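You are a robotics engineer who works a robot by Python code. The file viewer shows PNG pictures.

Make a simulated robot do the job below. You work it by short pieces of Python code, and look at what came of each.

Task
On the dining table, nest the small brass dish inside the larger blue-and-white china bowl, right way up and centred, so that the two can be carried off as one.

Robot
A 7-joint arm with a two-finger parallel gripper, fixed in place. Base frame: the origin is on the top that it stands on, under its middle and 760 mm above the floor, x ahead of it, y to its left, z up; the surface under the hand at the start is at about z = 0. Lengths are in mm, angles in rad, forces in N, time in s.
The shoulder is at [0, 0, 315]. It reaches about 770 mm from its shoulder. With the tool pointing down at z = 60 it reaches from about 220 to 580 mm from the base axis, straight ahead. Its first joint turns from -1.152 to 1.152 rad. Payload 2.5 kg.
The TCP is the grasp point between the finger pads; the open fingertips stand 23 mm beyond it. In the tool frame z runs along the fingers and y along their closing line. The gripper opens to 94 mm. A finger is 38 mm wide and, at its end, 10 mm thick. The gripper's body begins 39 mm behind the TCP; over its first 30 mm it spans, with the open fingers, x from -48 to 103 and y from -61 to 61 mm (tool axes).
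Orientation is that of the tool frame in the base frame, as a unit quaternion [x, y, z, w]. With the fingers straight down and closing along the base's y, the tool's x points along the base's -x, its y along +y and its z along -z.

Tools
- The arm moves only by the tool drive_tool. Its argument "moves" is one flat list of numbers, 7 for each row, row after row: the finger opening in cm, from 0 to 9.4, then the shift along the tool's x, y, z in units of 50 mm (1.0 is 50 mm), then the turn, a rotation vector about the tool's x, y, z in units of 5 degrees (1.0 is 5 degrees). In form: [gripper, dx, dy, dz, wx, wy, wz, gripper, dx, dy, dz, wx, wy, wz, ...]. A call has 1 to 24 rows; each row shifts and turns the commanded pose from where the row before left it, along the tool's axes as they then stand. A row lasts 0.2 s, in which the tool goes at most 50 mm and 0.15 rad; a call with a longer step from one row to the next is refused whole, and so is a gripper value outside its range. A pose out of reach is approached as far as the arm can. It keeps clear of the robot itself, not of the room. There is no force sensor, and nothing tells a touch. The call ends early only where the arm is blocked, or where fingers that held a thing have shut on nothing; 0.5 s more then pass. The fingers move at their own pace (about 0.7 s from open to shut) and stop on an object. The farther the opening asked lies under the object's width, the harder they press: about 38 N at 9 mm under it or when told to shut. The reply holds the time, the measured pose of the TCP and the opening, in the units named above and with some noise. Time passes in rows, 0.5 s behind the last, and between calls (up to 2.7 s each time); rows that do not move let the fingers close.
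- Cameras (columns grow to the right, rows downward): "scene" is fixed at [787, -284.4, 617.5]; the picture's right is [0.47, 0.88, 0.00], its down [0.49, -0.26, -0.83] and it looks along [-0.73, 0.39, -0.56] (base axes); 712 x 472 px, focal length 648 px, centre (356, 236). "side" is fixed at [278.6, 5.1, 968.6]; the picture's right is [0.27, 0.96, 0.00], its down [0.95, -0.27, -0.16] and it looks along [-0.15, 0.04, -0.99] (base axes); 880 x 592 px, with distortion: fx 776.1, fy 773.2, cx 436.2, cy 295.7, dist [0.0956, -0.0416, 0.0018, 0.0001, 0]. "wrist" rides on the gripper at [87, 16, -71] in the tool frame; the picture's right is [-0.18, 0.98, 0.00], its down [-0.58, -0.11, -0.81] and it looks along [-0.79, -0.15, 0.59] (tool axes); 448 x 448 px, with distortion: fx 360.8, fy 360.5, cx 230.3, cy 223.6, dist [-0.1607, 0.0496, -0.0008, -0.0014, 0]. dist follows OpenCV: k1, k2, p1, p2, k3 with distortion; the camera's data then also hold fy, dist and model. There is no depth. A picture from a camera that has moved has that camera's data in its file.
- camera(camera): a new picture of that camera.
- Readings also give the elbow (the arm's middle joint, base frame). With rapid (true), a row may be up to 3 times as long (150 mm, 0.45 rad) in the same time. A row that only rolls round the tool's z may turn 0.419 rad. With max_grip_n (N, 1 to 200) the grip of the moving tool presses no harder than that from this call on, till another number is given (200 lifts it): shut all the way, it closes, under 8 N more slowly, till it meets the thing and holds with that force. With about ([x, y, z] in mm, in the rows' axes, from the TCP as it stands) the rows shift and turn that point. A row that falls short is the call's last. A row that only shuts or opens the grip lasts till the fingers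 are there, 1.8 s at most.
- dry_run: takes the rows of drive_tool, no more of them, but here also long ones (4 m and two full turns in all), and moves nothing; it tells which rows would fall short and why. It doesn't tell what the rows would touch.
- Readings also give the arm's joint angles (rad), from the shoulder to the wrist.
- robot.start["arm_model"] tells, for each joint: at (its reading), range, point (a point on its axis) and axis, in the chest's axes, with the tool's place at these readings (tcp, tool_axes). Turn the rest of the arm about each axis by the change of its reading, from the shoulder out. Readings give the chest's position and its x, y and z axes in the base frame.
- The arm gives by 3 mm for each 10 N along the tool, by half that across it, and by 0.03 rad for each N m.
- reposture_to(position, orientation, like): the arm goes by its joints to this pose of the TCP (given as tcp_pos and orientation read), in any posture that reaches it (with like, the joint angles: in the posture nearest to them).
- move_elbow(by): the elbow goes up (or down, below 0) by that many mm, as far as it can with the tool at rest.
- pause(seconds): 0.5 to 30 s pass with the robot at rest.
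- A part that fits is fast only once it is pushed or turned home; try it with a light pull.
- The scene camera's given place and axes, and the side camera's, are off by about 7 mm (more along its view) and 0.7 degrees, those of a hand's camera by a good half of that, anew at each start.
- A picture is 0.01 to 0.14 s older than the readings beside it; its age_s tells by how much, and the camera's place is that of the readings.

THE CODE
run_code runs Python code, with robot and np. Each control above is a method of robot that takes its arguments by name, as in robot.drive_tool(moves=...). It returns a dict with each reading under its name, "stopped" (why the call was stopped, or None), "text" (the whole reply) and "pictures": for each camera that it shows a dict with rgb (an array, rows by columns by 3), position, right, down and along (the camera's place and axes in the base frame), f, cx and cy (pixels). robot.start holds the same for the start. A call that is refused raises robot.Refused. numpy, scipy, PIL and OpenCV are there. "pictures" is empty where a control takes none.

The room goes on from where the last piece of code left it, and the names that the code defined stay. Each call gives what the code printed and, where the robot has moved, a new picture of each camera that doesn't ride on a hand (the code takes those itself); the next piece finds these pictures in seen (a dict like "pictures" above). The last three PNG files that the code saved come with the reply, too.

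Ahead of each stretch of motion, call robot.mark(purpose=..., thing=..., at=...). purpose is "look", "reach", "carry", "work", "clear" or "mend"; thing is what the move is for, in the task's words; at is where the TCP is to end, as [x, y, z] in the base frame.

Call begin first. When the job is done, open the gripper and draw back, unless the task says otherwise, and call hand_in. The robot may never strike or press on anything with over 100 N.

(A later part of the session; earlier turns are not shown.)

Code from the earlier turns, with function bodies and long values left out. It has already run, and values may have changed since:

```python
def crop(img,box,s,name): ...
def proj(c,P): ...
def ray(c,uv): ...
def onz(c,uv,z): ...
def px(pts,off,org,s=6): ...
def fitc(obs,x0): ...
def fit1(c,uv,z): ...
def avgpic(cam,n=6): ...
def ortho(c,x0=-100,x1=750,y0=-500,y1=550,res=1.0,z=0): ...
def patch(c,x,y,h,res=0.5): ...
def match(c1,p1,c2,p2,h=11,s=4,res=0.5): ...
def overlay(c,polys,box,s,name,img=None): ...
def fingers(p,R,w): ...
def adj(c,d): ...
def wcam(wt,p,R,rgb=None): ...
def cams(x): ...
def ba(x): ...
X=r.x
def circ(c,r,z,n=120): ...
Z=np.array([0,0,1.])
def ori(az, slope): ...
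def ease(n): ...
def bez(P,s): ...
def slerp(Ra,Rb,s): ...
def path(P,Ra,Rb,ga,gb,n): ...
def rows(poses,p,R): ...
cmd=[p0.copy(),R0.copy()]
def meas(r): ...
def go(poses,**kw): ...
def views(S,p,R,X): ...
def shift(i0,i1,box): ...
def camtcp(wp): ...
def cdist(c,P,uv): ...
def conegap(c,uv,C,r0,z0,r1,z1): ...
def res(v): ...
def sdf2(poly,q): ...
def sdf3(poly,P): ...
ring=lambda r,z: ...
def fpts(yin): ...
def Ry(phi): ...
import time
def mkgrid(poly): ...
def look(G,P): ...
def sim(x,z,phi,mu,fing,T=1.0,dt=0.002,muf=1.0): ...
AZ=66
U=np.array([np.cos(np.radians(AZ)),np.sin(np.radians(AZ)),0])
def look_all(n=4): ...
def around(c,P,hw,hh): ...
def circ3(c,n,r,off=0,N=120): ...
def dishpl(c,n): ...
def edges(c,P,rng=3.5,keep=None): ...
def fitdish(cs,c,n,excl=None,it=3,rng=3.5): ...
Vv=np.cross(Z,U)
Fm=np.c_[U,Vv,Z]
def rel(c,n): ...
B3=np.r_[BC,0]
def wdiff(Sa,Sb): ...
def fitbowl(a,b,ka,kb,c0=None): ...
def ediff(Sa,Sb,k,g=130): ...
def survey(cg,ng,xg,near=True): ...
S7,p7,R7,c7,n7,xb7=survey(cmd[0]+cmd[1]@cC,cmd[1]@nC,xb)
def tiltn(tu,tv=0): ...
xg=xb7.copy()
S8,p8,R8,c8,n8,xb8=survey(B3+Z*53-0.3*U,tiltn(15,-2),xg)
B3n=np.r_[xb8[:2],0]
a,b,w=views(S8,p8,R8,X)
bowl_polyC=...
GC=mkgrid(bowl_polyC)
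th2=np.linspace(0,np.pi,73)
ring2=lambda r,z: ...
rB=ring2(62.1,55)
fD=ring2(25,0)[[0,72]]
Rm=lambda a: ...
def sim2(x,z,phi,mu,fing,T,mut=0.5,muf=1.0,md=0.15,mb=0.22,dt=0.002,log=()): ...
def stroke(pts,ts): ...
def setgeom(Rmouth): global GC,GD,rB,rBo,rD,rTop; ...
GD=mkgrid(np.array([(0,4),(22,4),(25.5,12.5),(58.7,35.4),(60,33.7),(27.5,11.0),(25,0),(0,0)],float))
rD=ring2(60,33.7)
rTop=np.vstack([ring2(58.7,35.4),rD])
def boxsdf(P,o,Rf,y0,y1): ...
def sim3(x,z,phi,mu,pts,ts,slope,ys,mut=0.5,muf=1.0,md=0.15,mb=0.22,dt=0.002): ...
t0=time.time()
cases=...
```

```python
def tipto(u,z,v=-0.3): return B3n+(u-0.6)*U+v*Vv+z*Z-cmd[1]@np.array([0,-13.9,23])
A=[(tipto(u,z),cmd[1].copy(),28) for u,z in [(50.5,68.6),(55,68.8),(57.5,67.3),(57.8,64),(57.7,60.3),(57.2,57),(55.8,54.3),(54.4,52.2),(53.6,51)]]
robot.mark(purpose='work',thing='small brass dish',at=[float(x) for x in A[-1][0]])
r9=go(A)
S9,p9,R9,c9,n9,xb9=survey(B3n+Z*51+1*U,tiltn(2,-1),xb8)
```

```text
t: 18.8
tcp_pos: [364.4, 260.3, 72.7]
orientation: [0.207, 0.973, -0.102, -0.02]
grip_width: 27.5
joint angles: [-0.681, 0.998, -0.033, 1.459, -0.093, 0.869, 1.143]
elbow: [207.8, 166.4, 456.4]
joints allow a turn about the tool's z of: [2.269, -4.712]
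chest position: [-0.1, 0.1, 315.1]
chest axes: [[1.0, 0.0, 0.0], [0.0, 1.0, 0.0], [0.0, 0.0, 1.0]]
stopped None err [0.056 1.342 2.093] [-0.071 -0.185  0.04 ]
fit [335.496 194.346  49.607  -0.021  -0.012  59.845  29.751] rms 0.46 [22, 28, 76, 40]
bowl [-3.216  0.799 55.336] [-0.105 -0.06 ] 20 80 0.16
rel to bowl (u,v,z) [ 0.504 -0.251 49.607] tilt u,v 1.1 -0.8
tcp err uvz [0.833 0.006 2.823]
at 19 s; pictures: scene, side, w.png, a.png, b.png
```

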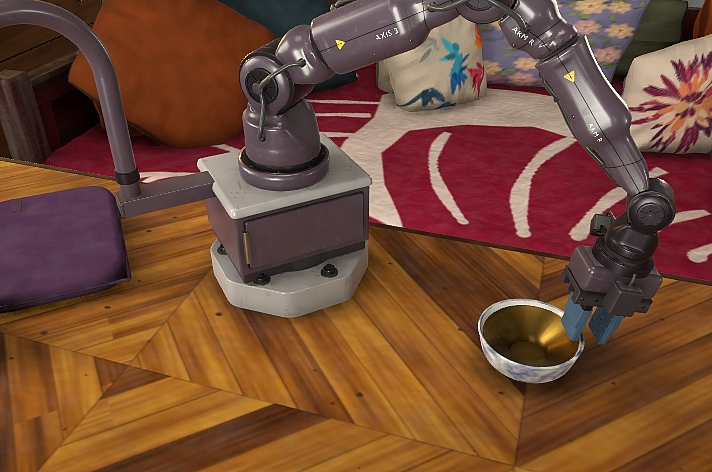

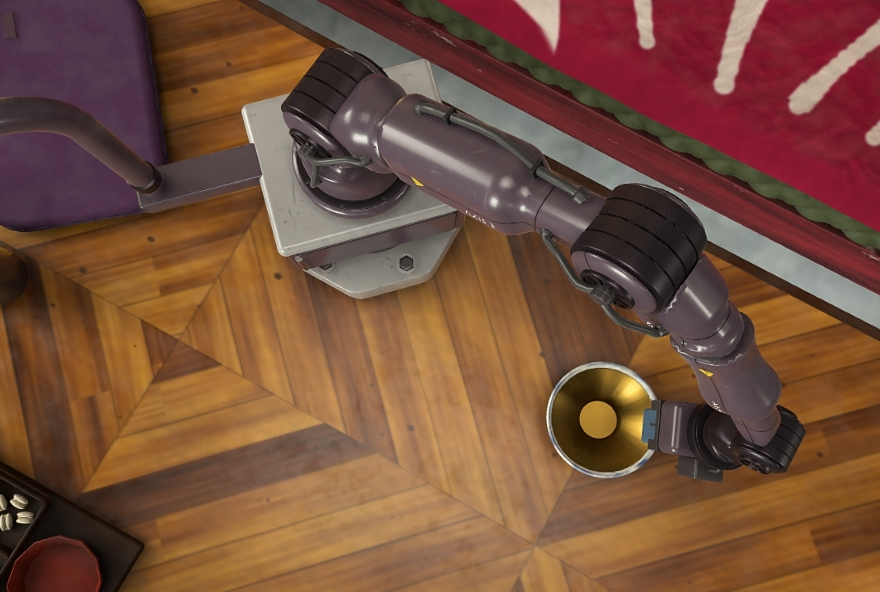

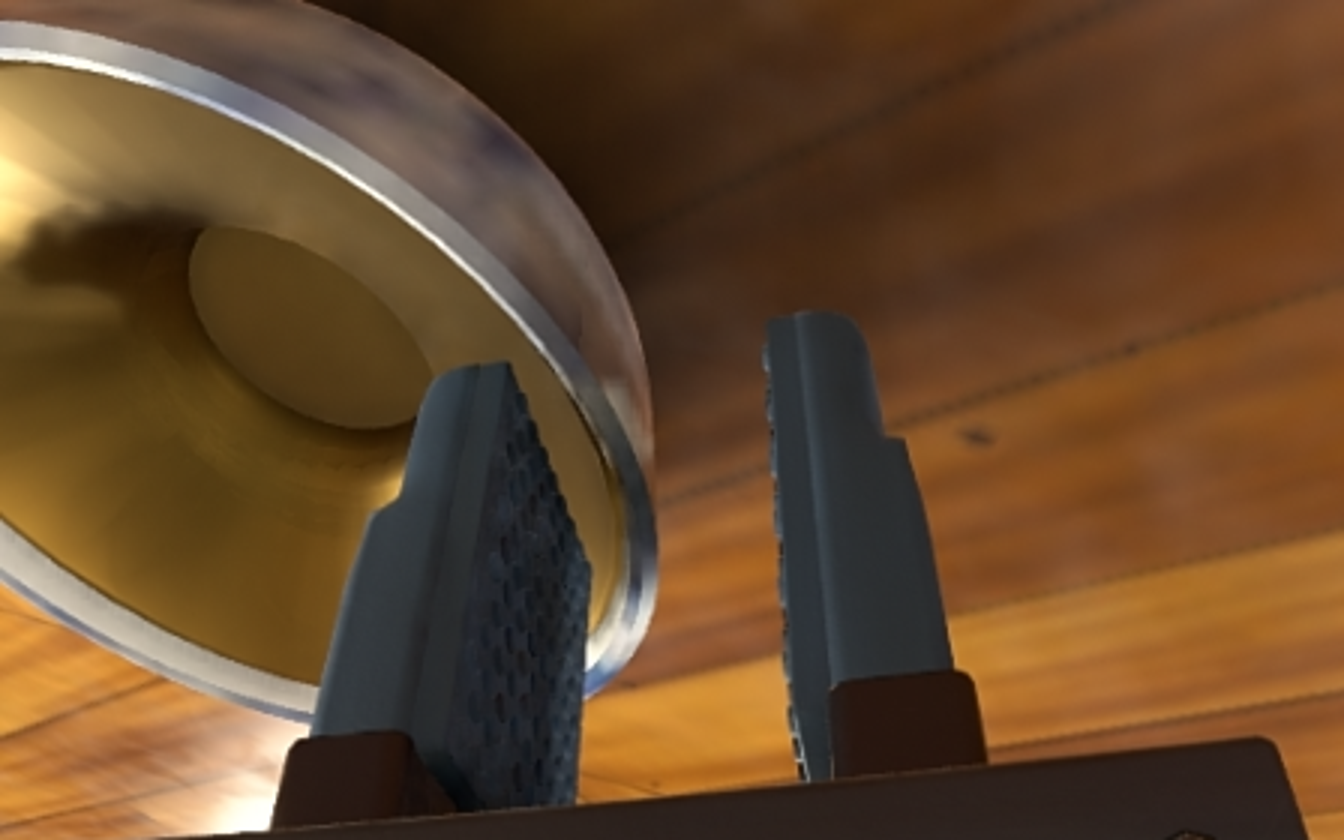

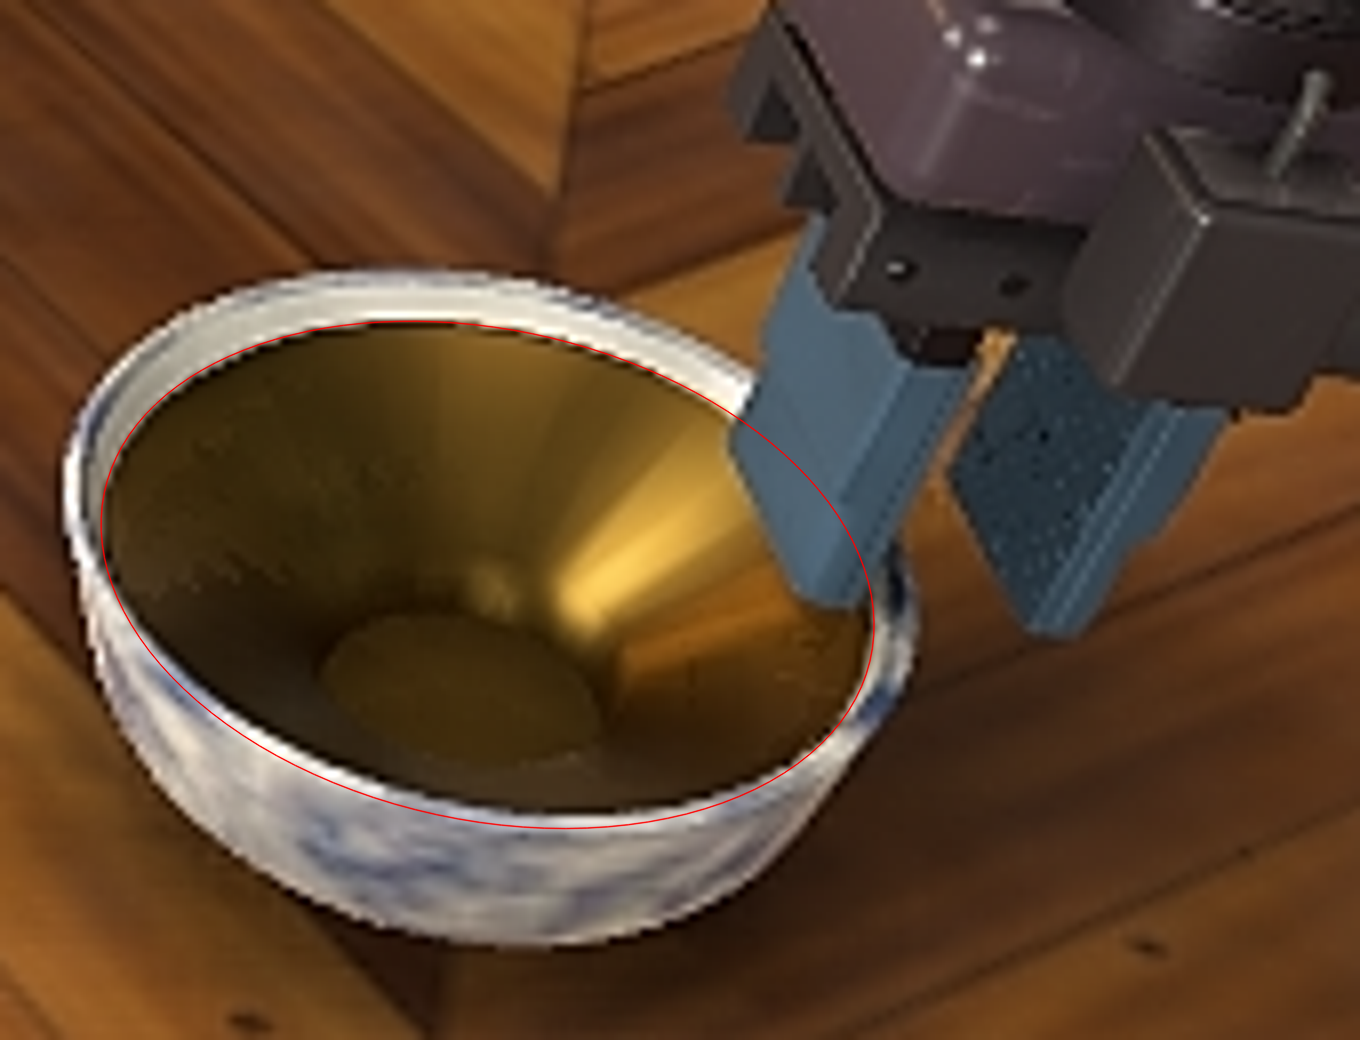

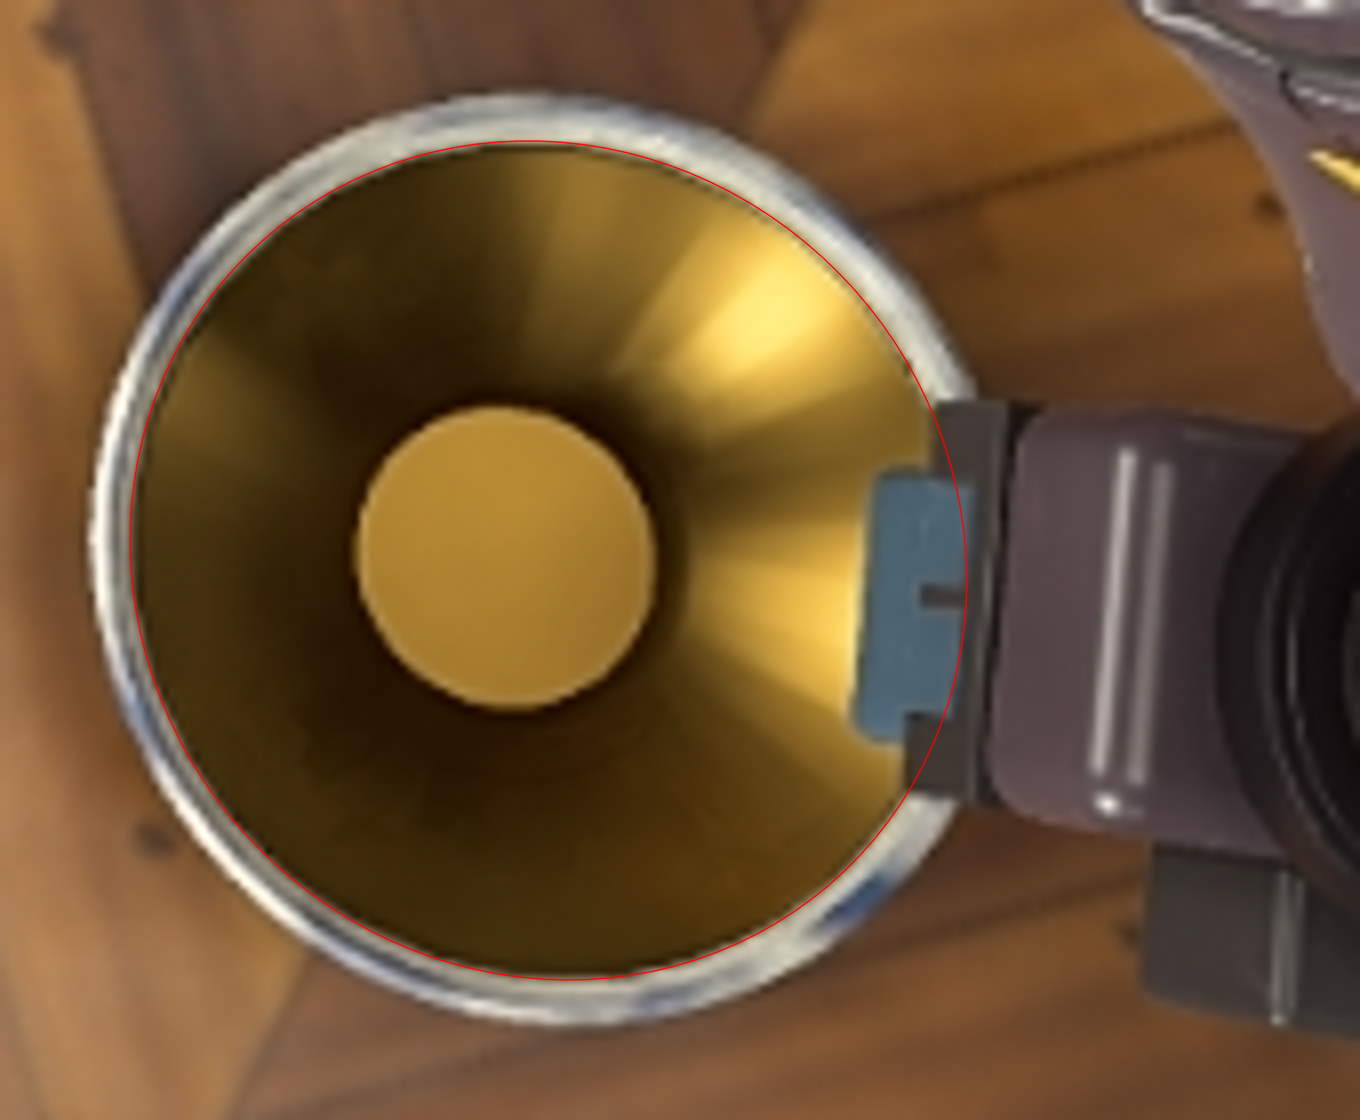

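```python
end=cmd[0]+Z*135+U*12
A=path([cmd[0],cmd[0]+Z*70,end],cmd[1],ori(AZ,84),28,94,8)
z0=cmd[0][2]; A=[(q,S,float(np.interp(q[2]-z0,[22,120],[28,94]))) for q,S,_ in A]
robot.mark(purpose='clear',thing='small brass dish',at=[float(x) for x in end])
r10=go(A)
S10,p10,R10,c10,n10,xb10=survey(c9,n9,xb9)
```

```text
t: 20.7
tcp_pos: [367.8, 269.8, 207.0]
orientation: [0.207, 0.977, -0.053, -0.011]
grip_width: 94.1
joint angles: [-0.658, 0.695, -0.009, 1.497, -0.056, 1.045, 1.1]
elbow: [169.1, 129.1, 526.1]
joints allow a turn about the tool's z of: [2.269, -4.712]
chest position: [-0.1, 0.1, 315.1]
chest axes: [[1.0, 0.0, 0.0], [0.0, 1.0, 0.0], [0.0, 0.0, 1.0]]
stopped None err [-1.425 -0.12   1.393] [ 0.205 -0.034 -0.073]
fit [335.497 194.256  49.138  -0.017  -0.015  59.889  30.091] rms 0.44 [36, 26, 90, 40]
bowl [-3.357  0.739 55.327] [-0.121 -0.078] 20 79 0.2
rel to bowl (u,v,z) [ 0.563 -0.228 49.138] tilt u,v 1.2 -0.5
tcp err uvz [-0.937 -0.308  1.257]
at 21 s; pictures: scene, side, w.png, a.png, b.png
```

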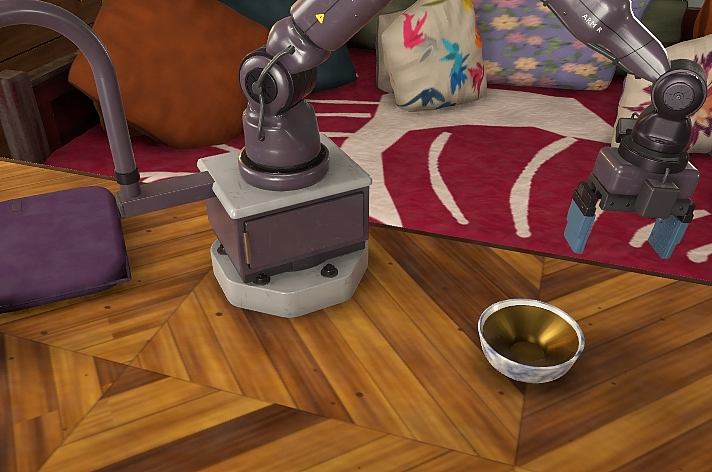

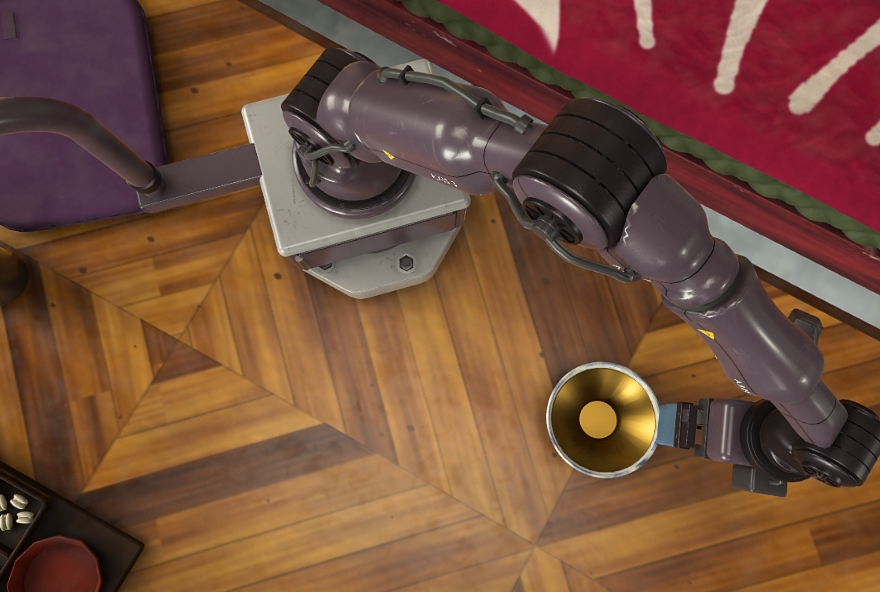

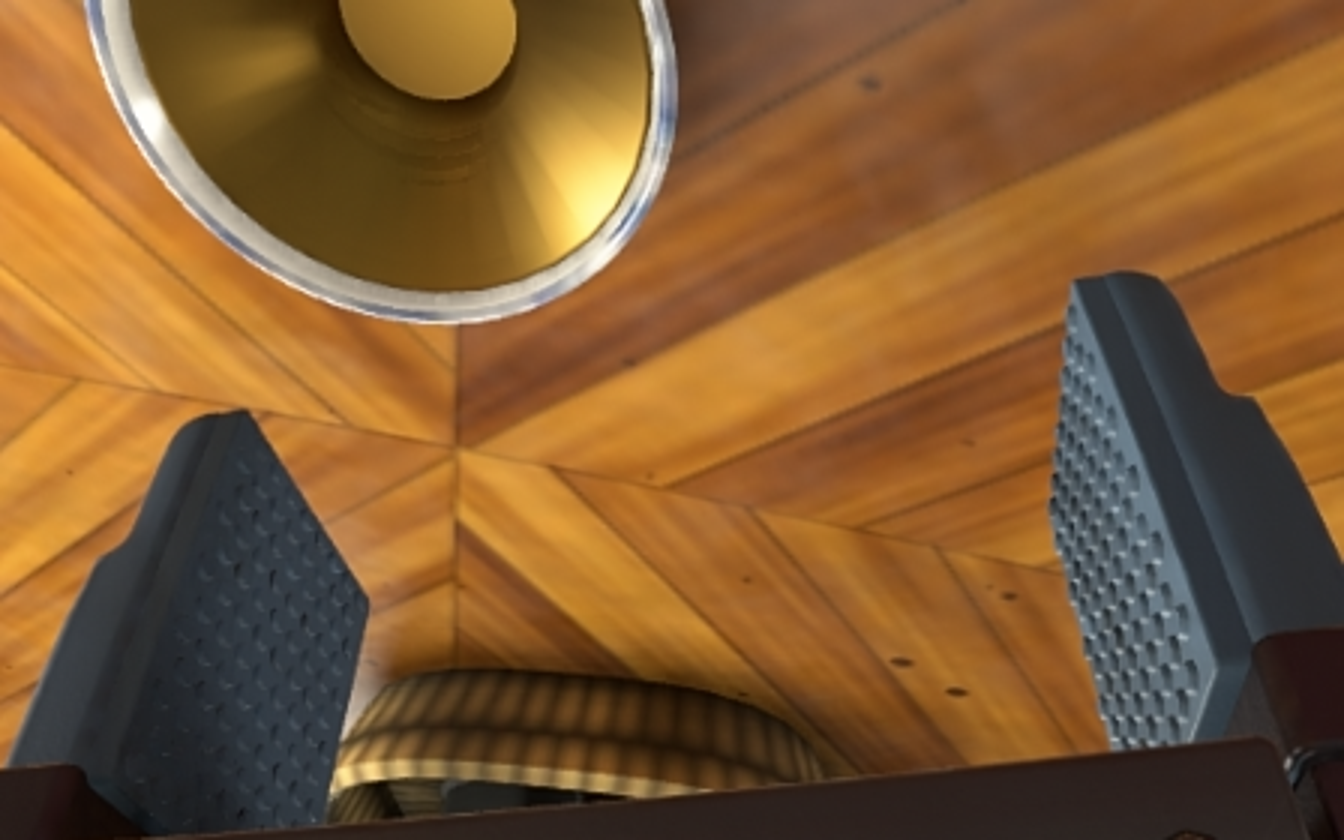

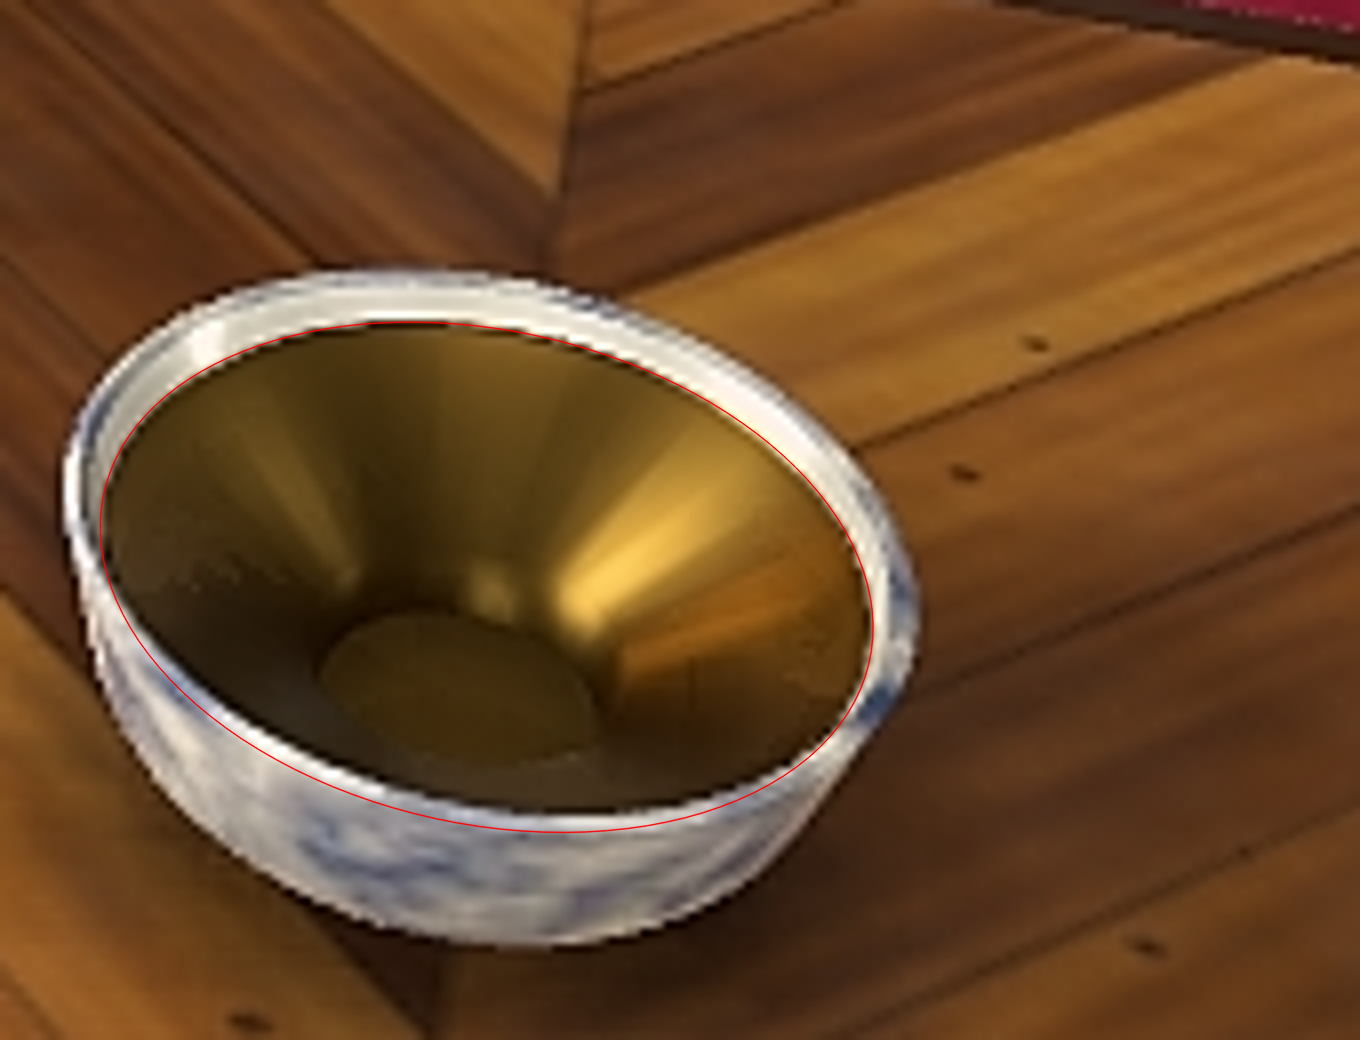

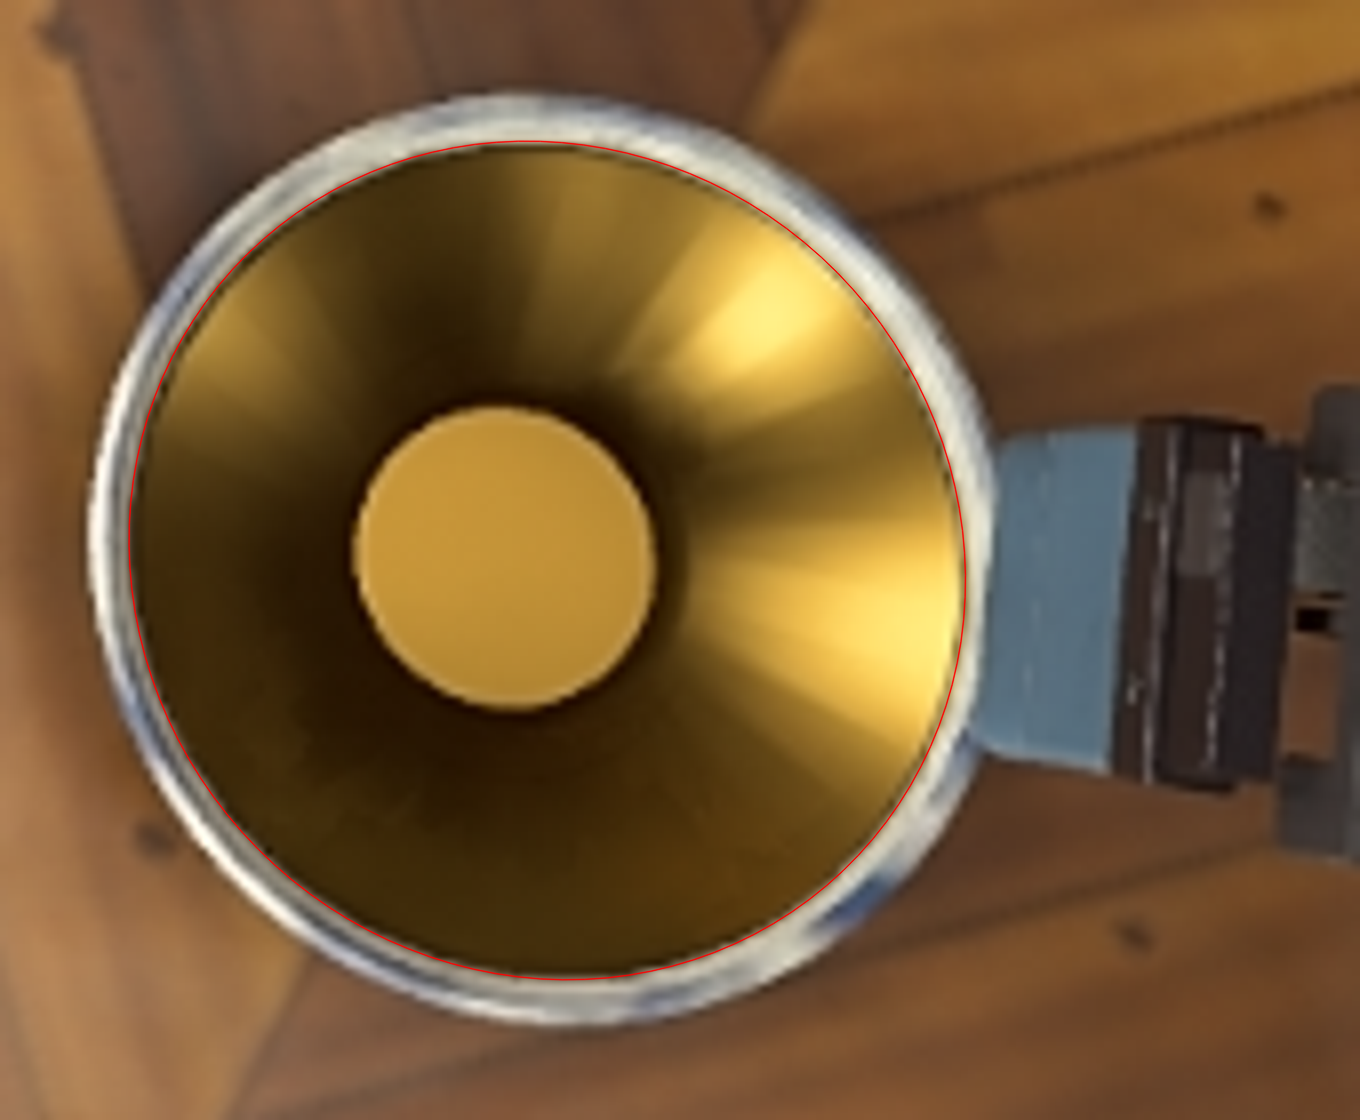

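Request:
hand_in()

```text
Handed in.
```

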